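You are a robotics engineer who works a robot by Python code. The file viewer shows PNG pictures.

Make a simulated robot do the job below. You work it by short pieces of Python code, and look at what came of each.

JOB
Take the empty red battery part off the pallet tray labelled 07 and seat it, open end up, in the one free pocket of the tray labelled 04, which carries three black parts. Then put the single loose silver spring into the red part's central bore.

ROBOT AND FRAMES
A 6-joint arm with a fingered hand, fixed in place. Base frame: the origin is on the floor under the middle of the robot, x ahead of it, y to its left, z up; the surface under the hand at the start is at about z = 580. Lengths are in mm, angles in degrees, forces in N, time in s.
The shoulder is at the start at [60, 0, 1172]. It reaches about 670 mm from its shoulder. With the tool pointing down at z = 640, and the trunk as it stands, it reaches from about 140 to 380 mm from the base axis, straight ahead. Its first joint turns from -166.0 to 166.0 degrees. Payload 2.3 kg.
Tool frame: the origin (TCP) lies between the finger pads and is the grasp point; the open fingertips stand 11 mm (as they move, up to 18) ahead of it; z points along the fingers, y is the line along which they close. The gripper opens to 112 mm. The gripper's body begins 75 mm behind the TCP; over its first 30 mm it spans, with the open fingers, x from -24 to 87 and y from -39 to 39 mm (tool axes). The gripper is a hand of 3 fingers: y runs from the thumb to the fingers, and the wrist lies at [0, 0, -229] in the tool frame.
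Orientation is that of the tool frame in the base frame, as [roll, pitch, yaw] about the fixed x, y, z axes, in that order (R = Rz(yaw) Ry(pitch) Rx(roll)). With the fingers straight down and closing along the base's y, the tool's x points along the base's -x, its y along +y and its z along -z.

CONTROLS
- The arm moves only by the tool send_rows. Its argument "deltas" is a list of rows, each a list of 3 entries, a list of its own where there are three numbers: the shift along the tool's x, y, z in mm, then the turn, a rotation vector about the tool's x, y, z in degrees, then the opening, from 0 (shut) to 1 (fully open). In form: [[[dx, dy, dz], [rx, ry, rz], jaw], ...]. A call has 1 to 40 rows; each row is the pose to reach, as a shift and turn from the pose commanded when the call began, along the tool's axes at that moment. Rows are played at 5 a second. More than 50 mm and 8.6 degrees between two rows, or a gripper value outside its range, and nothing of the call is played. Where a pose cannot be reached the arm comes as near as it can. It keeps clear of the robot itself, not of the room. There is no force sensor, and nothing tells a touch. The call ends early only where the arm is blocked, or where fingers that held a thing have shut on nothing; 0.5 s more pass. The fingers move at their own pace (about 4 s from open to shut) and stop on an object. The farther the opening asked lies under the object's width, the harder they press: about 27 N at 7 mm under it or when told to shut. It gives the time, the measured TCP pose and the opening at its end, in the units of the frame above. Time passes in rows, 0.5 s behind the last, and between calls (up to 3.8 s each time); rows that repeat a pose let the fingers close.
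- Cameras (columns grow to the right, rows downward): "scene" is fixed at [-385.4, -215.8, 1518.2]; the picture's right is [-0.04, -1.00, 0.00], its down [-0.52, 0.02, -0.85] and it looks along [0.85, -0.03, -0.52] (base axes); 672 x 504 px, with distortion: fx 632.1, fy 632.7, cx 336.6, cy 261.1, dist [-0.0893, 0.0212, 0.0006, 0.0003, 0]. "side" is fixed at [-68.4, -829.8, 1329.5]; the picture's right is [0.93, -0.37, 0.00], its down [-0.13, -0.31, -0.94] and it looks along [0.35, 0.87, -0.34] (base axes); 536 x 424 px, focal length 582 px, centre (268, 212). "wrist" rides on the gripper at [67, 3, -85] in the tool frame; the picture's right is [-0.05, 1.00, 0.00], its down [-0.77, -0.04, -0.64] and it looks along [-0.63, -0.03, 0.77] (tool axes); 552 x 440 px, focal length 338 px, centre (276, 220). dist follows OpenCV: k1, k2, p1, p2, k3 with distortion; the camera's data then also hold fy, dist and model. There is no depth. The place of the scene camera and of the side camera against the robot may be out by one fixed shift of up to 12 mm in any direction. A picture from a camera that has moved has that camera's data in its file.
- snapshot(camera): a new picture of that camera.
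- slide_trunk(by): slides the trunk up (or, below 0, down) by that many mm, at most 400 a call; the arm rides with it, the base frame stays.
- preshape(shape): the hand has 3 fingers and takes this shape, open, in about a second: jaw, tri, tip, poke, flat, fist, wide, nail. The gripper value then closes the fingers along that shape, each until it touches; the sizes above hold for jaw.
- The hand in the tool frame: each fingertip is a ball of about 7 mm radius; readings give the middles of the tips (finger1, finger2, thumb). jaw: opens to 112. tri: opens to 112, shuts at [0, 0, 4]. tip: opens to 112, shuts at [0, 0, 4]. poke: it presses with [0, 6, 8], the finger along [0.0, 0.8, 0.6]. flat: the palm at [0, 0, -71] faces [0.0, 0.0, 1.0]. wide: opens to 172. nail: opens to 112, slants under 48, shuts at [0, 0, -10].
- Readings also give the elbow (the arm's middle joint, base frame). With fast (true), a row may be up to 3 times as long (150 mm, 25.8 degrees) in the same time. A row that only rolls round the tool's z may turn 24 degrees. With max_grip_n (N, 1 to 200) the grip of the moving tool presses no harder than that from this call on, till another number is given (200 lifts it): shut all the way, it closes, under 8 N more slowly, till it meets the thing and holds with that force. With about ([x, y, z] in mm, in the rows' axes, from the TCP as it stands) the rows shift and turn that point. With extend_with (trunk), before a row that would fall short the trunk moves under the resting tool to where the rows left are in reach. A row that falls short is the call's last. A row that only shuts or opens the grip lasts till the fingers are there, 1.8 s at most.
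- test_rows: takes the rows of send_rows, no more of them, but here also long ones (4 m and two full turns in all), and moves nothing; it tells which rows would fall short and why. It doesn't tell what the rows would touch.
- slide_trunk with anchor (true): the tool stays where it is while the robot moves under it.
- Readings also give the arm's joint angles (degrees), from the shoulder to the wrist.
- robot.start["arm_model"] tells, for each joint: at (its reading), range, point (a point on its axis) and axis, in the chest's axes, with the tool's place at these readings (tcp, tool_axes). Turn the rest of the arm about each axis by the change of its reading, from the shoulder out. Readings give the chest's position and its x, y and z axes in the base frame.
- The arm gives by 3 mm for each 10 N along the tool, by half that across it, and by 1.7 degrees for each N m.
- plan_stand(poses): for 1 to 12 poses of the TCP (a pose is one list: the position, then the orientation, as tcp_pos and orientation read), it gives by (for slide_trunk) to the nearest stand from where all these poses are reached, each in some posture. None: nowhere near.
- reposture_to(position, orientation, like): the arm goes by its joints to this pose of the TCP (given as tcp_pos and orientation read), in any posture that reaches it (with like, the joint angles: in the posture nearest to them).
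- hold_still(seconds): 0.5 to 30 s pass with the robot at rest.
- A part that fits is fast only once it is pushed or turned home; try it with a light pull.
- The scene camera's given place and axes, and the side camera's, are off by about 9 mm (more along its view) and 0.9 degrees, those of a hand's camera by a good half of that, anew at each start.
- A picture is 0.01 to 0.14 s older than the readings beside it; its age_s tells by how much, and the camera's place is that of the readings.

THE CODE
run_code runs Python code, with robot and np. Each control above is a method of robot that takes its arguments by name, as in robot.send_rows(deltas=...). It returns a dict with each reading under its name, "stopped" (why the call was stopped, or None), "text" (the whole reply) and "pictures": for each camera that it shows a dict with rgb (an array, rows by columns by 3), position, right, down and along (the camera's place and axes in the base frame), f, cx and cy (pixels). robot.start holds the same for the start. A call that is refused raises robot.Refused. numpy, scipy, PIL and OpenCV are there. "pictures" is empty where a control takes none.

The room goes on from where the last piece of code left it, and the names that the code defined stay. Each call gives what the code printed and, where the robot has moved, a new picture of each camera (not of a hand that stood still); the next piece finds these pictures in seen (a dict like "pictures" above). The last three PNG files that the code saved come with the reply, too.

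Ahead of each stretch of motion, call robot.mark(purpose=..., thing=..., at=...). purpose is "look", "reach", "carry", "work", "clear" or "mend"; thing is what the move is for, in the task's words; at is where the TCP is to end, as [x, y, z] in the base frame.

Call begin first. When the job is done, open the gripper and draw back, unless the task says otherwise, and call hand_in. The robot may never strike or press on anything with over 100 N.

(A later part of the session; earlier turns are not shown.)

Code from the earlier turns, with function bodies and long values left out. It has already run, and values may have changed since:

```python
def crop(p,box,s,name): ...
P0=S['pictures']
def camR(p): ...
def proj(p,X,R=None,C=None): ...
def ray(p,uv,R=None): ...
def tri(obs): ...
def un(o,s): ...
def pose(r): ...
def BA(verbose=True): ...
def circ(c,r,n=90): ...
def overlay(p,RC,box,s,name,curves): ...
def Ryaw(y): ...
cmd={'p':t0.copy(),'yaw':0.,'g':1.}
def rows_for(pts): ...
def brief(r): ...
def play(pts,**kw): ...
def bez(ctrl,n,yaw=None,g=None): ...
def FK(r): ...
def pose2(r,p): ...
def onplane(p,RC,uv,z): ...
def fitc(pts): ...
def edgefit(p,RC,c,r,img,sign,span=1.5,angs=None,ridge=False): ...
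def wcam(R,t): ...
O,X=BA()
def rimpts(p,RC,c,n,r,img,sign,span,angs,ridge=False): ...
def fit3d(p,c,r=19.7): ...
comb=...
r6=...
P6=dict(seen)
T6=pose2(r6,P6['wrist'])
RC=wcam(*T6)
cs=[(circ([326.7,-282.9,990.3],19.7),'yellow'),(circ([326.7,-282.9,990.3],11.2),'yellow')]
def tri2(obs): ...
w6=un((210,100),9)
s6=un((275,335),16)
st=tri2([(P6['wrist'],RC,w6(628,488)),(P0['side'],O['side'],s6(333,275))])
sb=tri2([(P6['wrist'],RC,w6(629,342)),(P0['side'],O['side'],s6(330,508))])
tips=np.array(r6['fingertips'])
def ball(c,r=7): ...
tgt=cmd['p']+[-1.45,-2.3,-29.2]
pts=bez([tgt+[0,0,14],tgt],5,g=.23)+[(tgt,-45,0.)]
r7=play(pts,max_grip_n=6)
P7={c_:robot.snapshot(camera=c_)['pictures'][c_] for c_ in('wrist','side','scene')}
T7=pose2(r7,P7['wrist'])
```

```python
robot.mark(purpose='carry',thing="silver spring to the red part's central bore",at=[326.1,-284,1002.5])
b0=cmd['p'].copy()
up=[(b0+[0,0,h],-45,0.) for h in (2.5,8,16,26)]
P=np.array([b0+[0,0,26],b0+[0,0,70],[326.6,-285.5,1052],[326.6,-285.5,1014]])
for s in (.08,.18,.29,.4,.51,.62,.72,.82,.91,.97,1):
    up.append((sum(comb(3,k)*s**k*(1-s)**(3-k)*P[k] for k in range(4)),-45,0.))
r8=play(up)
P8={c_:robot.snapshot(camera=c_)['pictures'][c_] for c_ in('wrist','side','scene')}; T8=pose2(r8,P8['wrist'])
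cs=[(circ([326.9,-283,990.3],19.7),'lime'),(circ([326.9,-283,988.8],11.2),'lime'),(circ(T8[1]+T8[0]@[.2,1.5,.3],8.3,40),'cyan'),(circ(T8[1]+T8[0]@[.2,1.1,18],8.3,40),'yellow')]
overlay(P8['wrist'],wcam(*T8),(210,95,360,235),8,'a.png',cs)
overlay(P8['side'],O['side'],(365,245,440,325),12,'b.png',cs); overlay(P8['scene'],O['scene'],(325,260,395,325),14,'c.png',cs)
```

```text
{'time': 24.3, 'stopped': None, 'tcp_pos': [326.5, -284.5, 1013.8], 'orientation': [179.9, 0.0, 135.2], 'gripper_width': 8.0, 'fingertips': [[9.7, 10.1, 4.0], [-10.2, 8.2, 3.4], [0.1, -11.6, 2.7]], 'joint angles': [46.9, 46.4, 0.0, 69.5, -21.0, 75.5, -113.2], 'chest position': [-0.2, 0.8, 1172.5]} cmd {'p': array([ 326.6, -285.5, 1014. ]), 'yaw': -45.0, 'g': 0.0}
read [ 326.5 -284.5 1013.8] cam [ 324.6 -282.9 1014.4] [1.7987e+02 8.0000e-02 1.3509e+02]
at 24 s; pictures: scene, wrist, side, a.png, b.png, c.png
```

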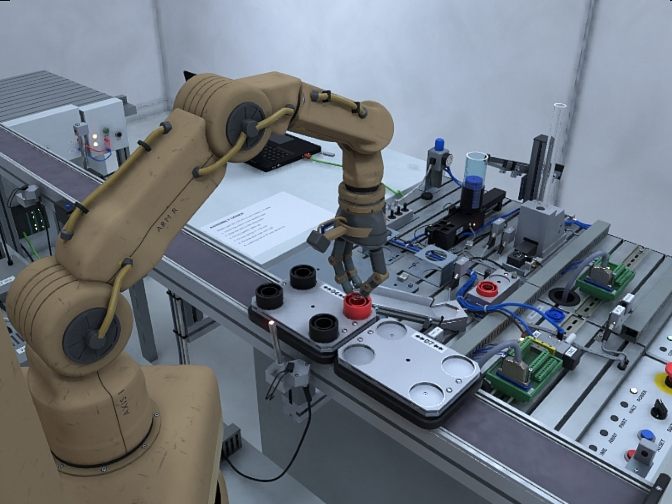

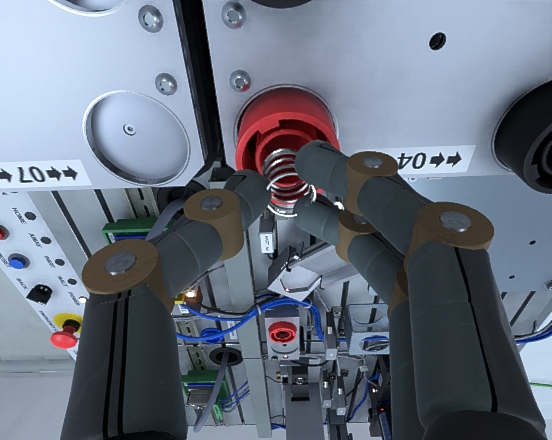

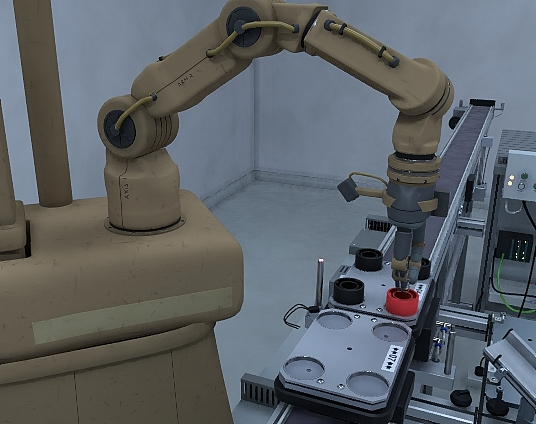

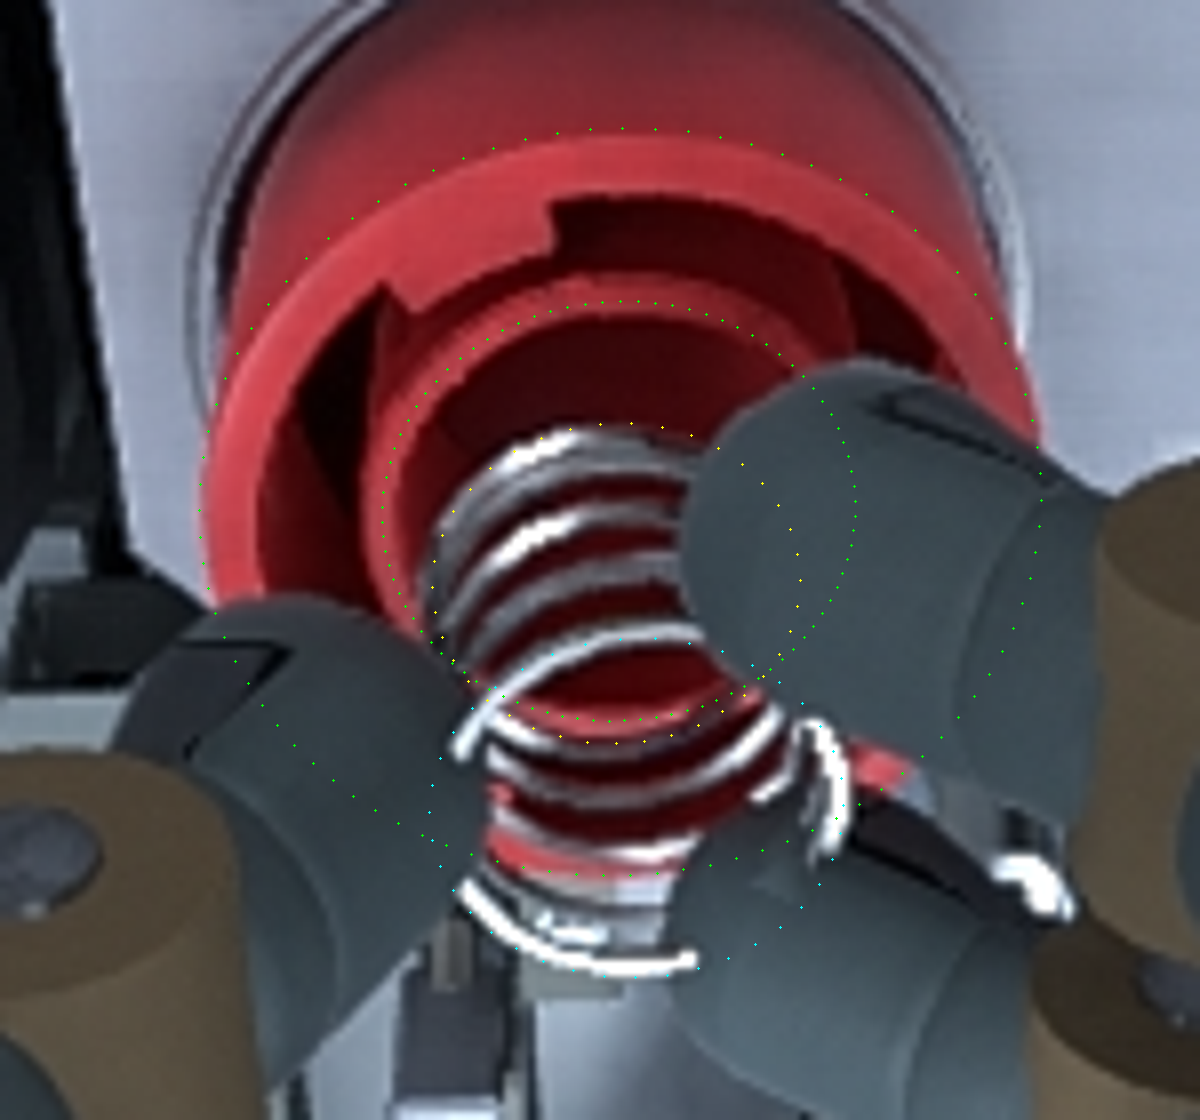

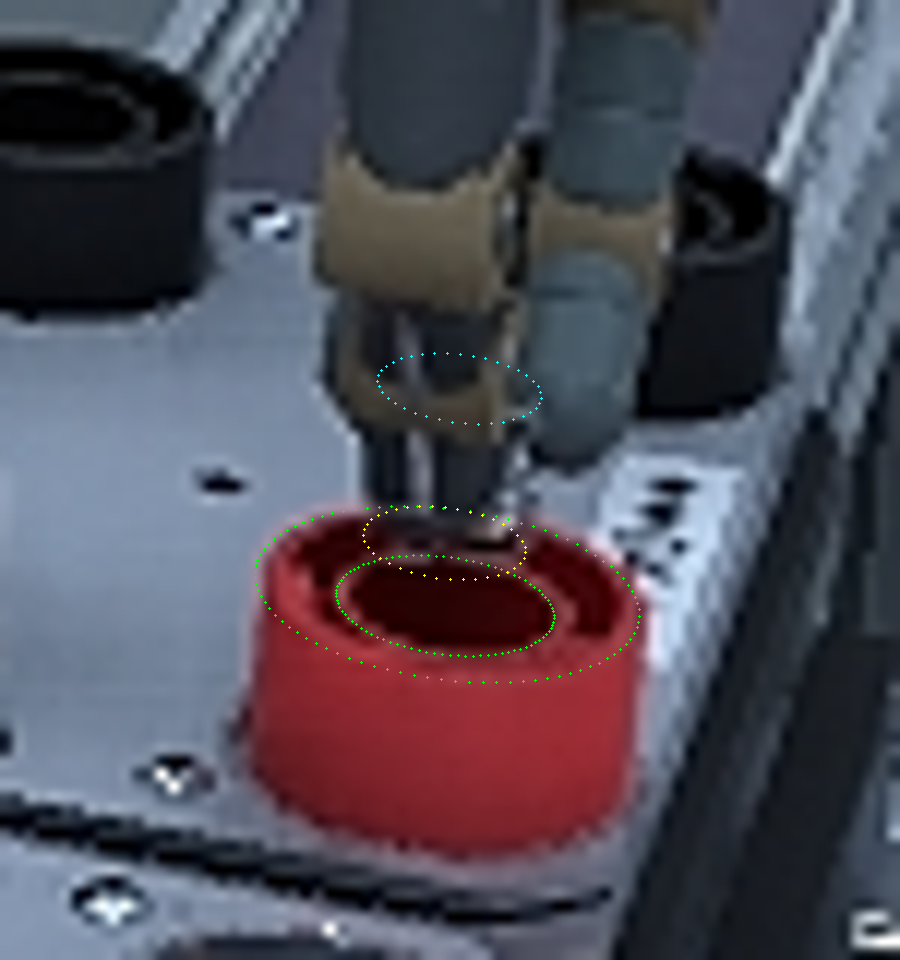

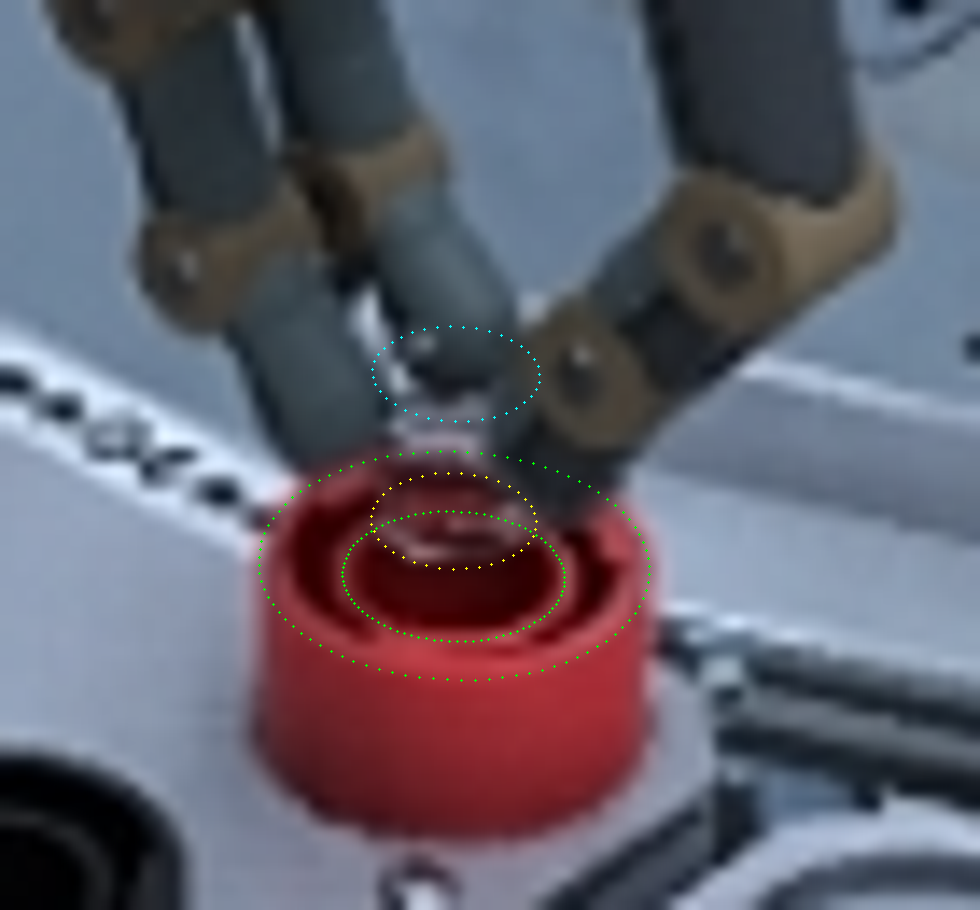

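```python
robot.mark(purpose='carry',thing="silver spring to the red part's central bore",at=[326.4,-283.5,1002.2])
b0=cmd['p'].copy(); d=np.array([.95,.35,0])
r9=play([(b0+d*k+[0,0,-h],-45,0.) for k,h in((.6,1.5),(1,4.5),(1,8),(1,11),(1,12.3))])
P9={c_:robot.snapshot(camera=c_)['pictures'][c_] for c_ in('wrist','side','scene')}; T9=pose2(r9,P9['wrist'])
crop(P9['wrist'],(210,95,360,235),8,'a.png'); crop(P9['side'],(365,245,440,325),12,'b.png'); crop(P9['scene'],(325,260,395,325),14,'c.png')
```

```text
{'time': 25.5, 'stopped': None, 'tcp_pos': [326.5, -284.4, 1002.9], 'orientation': [179.8, 0.1, 135.2], 'gripper_width': 8.0, 'fingertips': [[9.9, 11.0, 3.5], [-10.2, 8.2, 3.4], [0.1, -11.6, 2.7]], 'joint angles': [46.9, 47.7, 0.0, 70.5, -20.1, 72.8, -112.3], 'chest position': [-0.2, 0.8, 1172.5]} cmd {'p': array([ 327.55, -285.15, 1001.7 ]), 'yaw': -45.0, 'g': 0.0}
read [ 326.5 -284.4 1002.9] cam [ 327.3 -284.4 1002.1] [1.7978e+02 1.0000e-01 1.3515e+02]
at 26 s; pictures: scene, wrist, side, a.png, b.png, c.png
```

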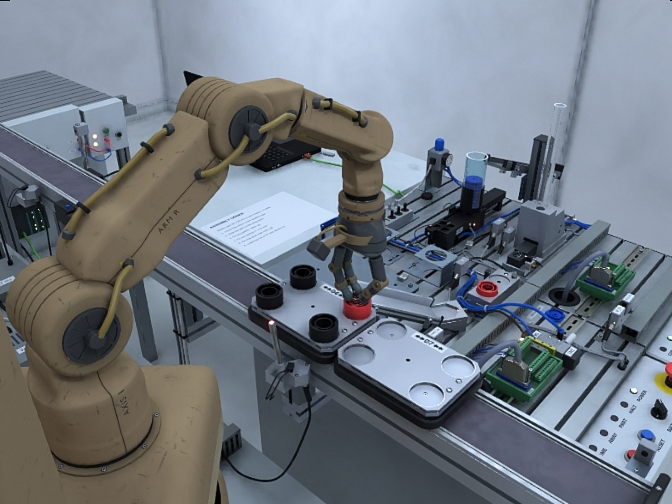

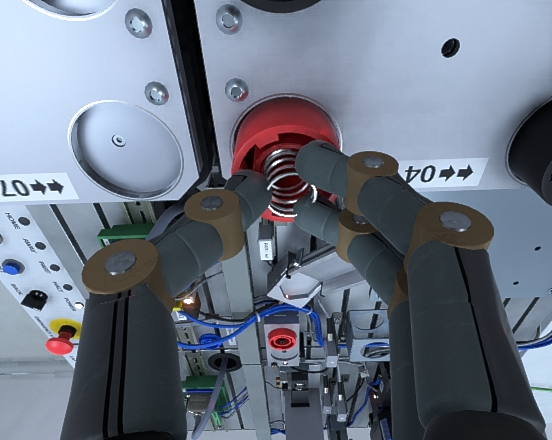

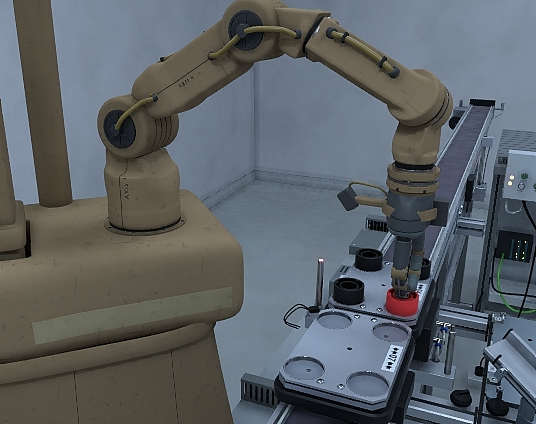

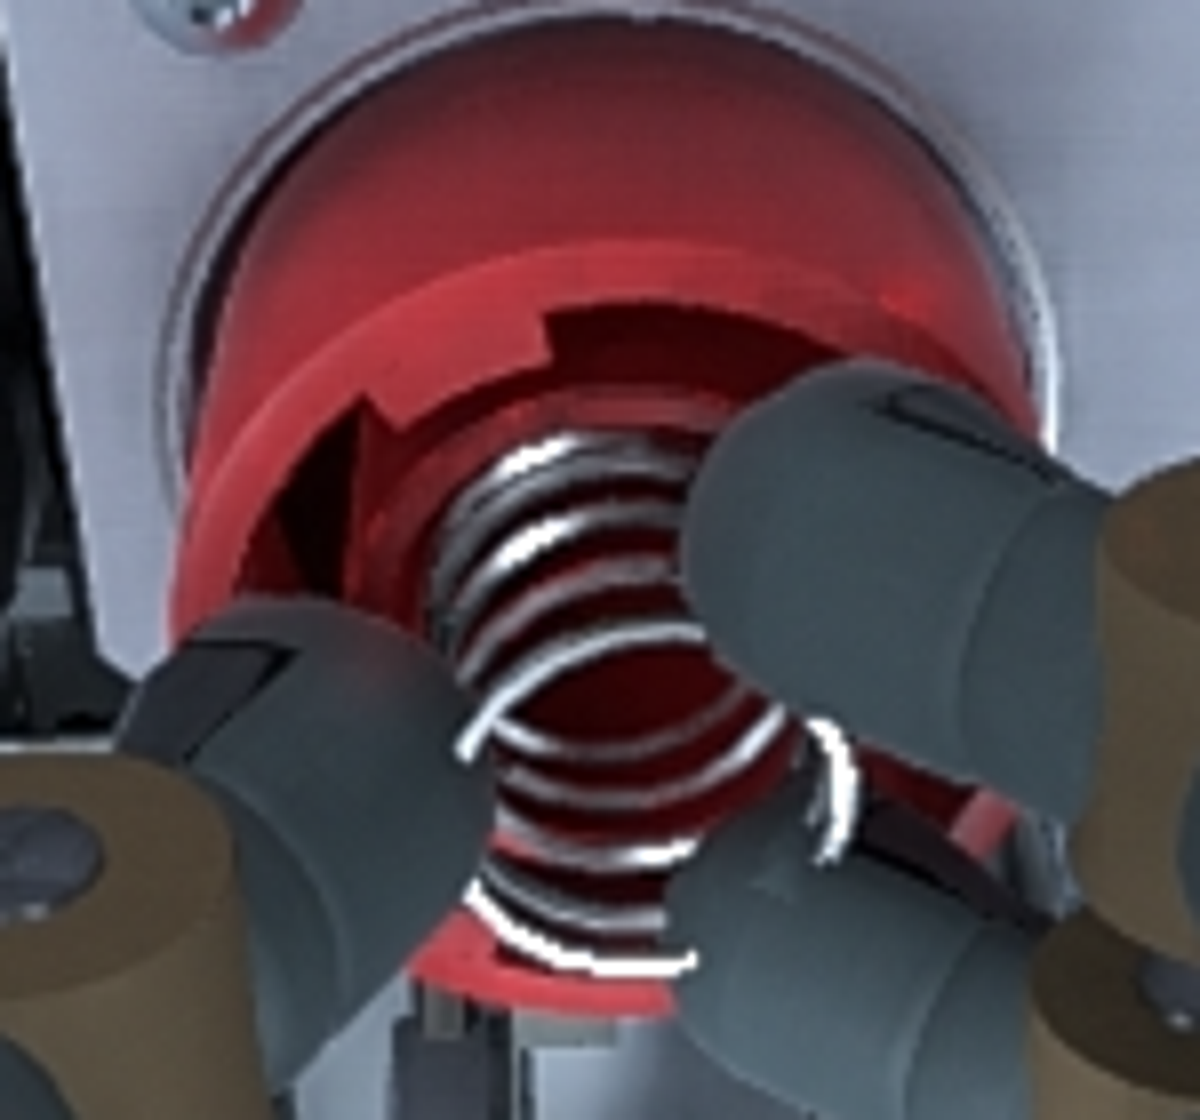

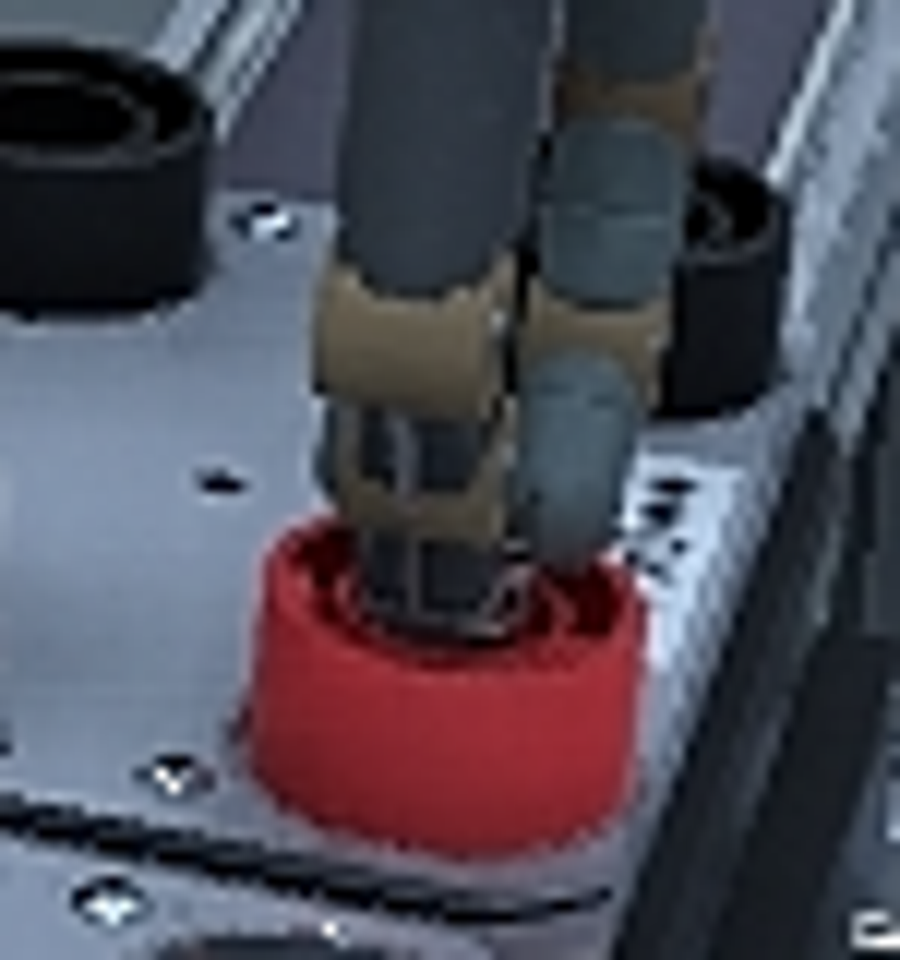

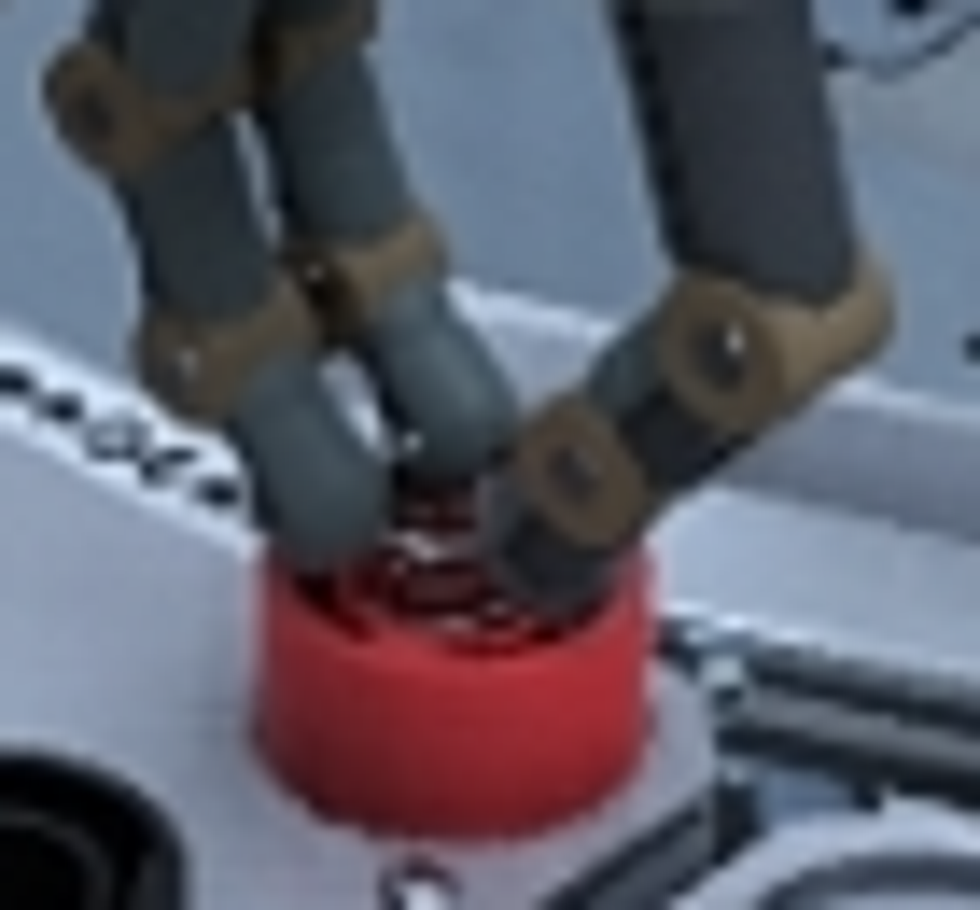

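```python
robot.mark(purpose='clear',thing="silver spring in the red part's central bore",at=[326.5,-284,1095])
b0=cmd['p'].copy()
pts=[(b0,-45,.24)]+[(b0+[0,0,h],-45,g_) for h,g_ in zip((2,8,18,32,47,62,75,85,91,93),np.linspace(.28,.72,10))]
r10=play(pts)
P10={c_:robot.snapshot(camera=c_)['pictures'][c_] for c_ in('wrist','side','scene')}; T10=pose2(r10,P10['wrist'])
f10=fit3d(P10['wrist'],T10[0].T@(np.array([326.9,-283,990.3])-T10[1])); print(f10,T10[1]+T10[0]@f10[0])
overlay(P10['wrist'],wcam(*T10),(225,35,335,145),10,'a.png',[(circ([326.9,-283,990.3],19.7),'lime')])
cs=[(circ([326.7,-282.9,990.3],19.7),'yellow')]
overlay(P10['side'],O['side'],(325,240,445,345),9,'b.png',cs); overlay(P10['scene'],O['scene'],(325,275,395,335),12,'c.png',cs)
```

```text
{'time': 29.2, 'stopped': None, 'tcp_pos': [327.5, -283.9, 1096.0], 'orientation': [179.8, 0.1, 135.2], 'gripper_width': 80.1, 'fingertips': [[9.5, 47.0, 5.0], [-10.1, 46.5, 5.2], [0.1, -48.4, 3.9]], 'joint angles': [46.7, 42.4, 0.0, 54.8, -30.4, 99.4, -122.4], 'chest position': [-0.3, 0.9, 1172.5]} cmd {'p': array([ 327.55, -285.15, 1094.7 ]), 'yaw': -45.0, 'g': 0.72}
read [ 327.5 -283.9 1096. ] cam [ 327.5 -284.1 1095.5] [1.7991e+02 1.1000e-01 1.3515e+02]
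(array([  0.5 ,   0.13, 102.9 ]), array([ 1.4, -0.5]), np.float64(0.076)) [ 327.54191756 -283.51434378  992.86301429]
at 29 s; pictures: scene, wrist, side, a.png, b.png, c.png
```

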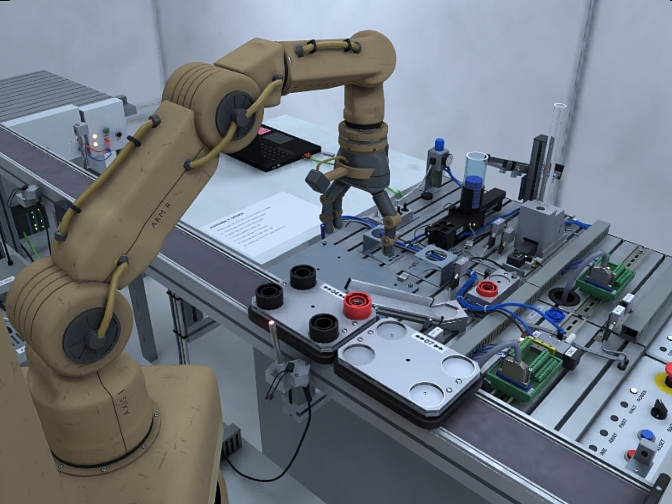

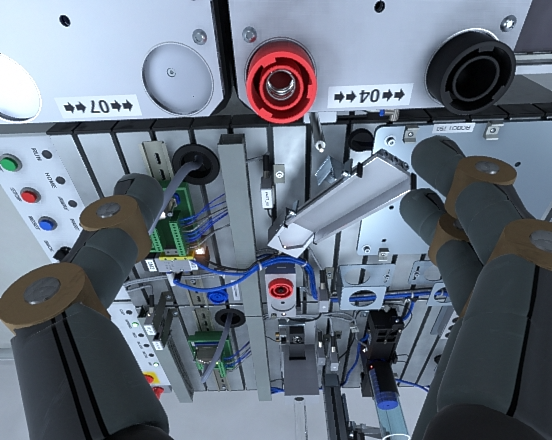

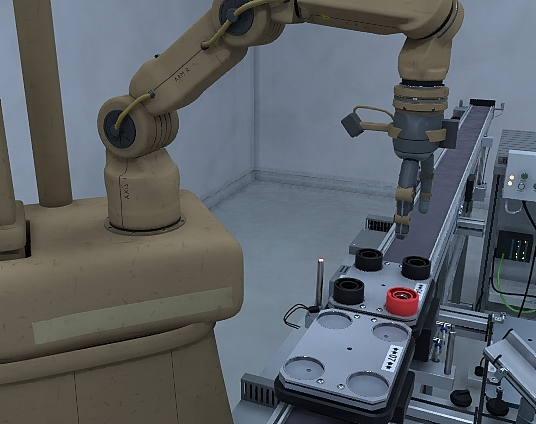

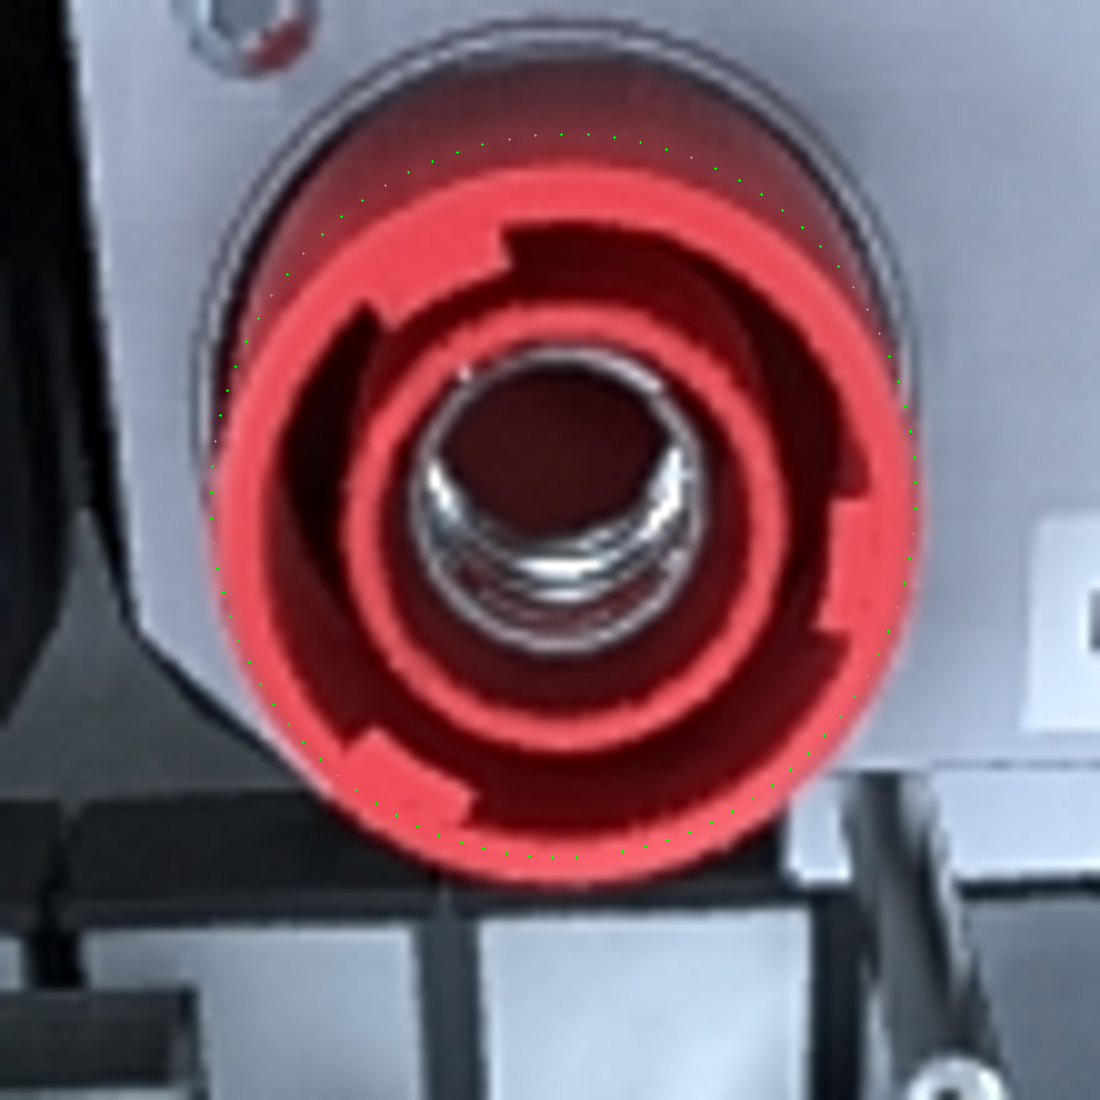

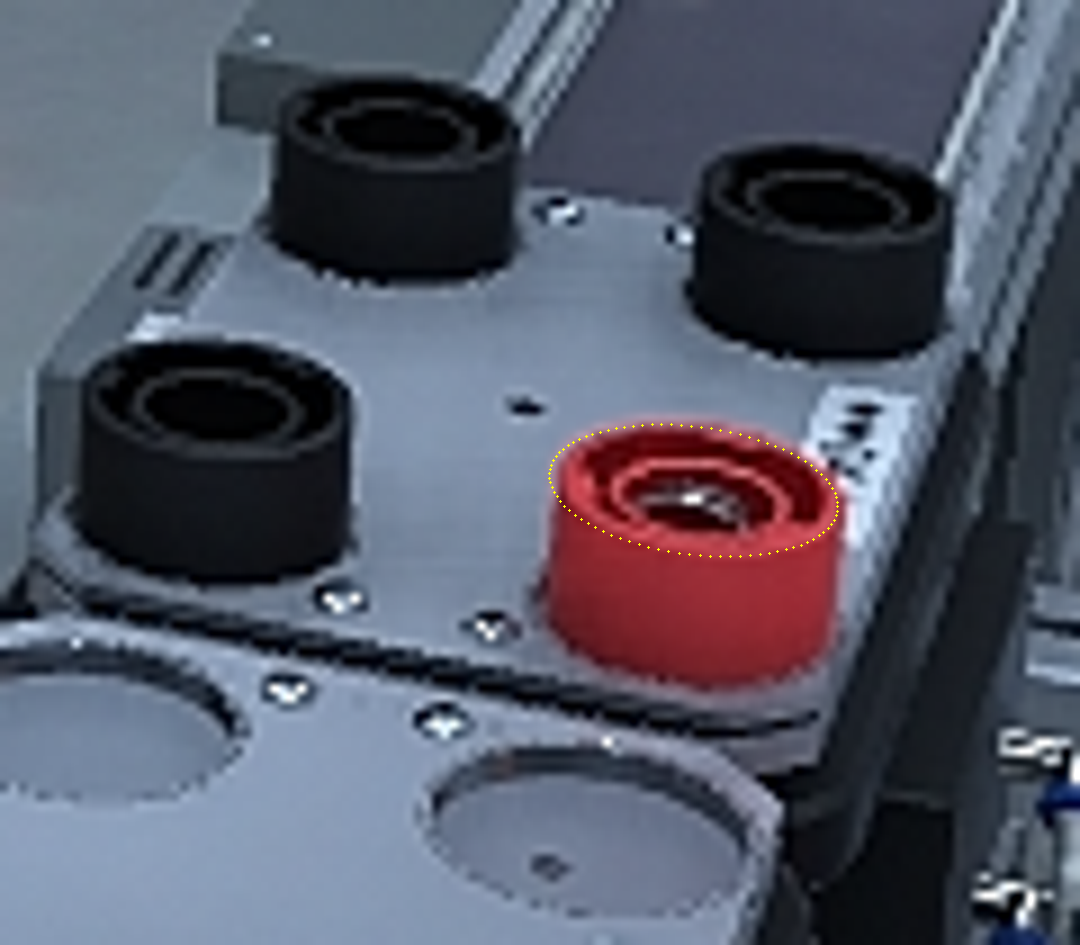

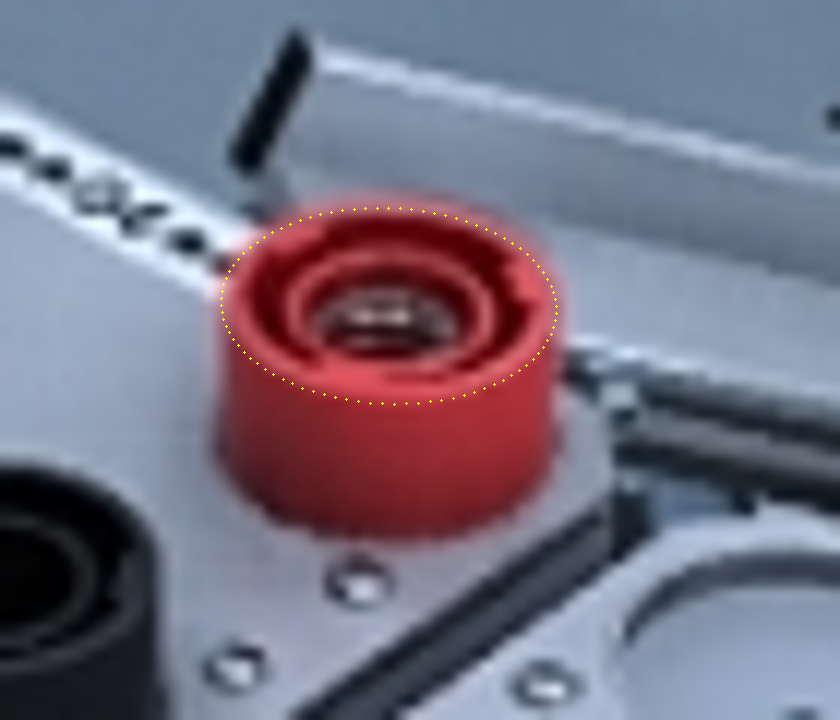

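Request:
hand_in()

```text
Handed in.
```

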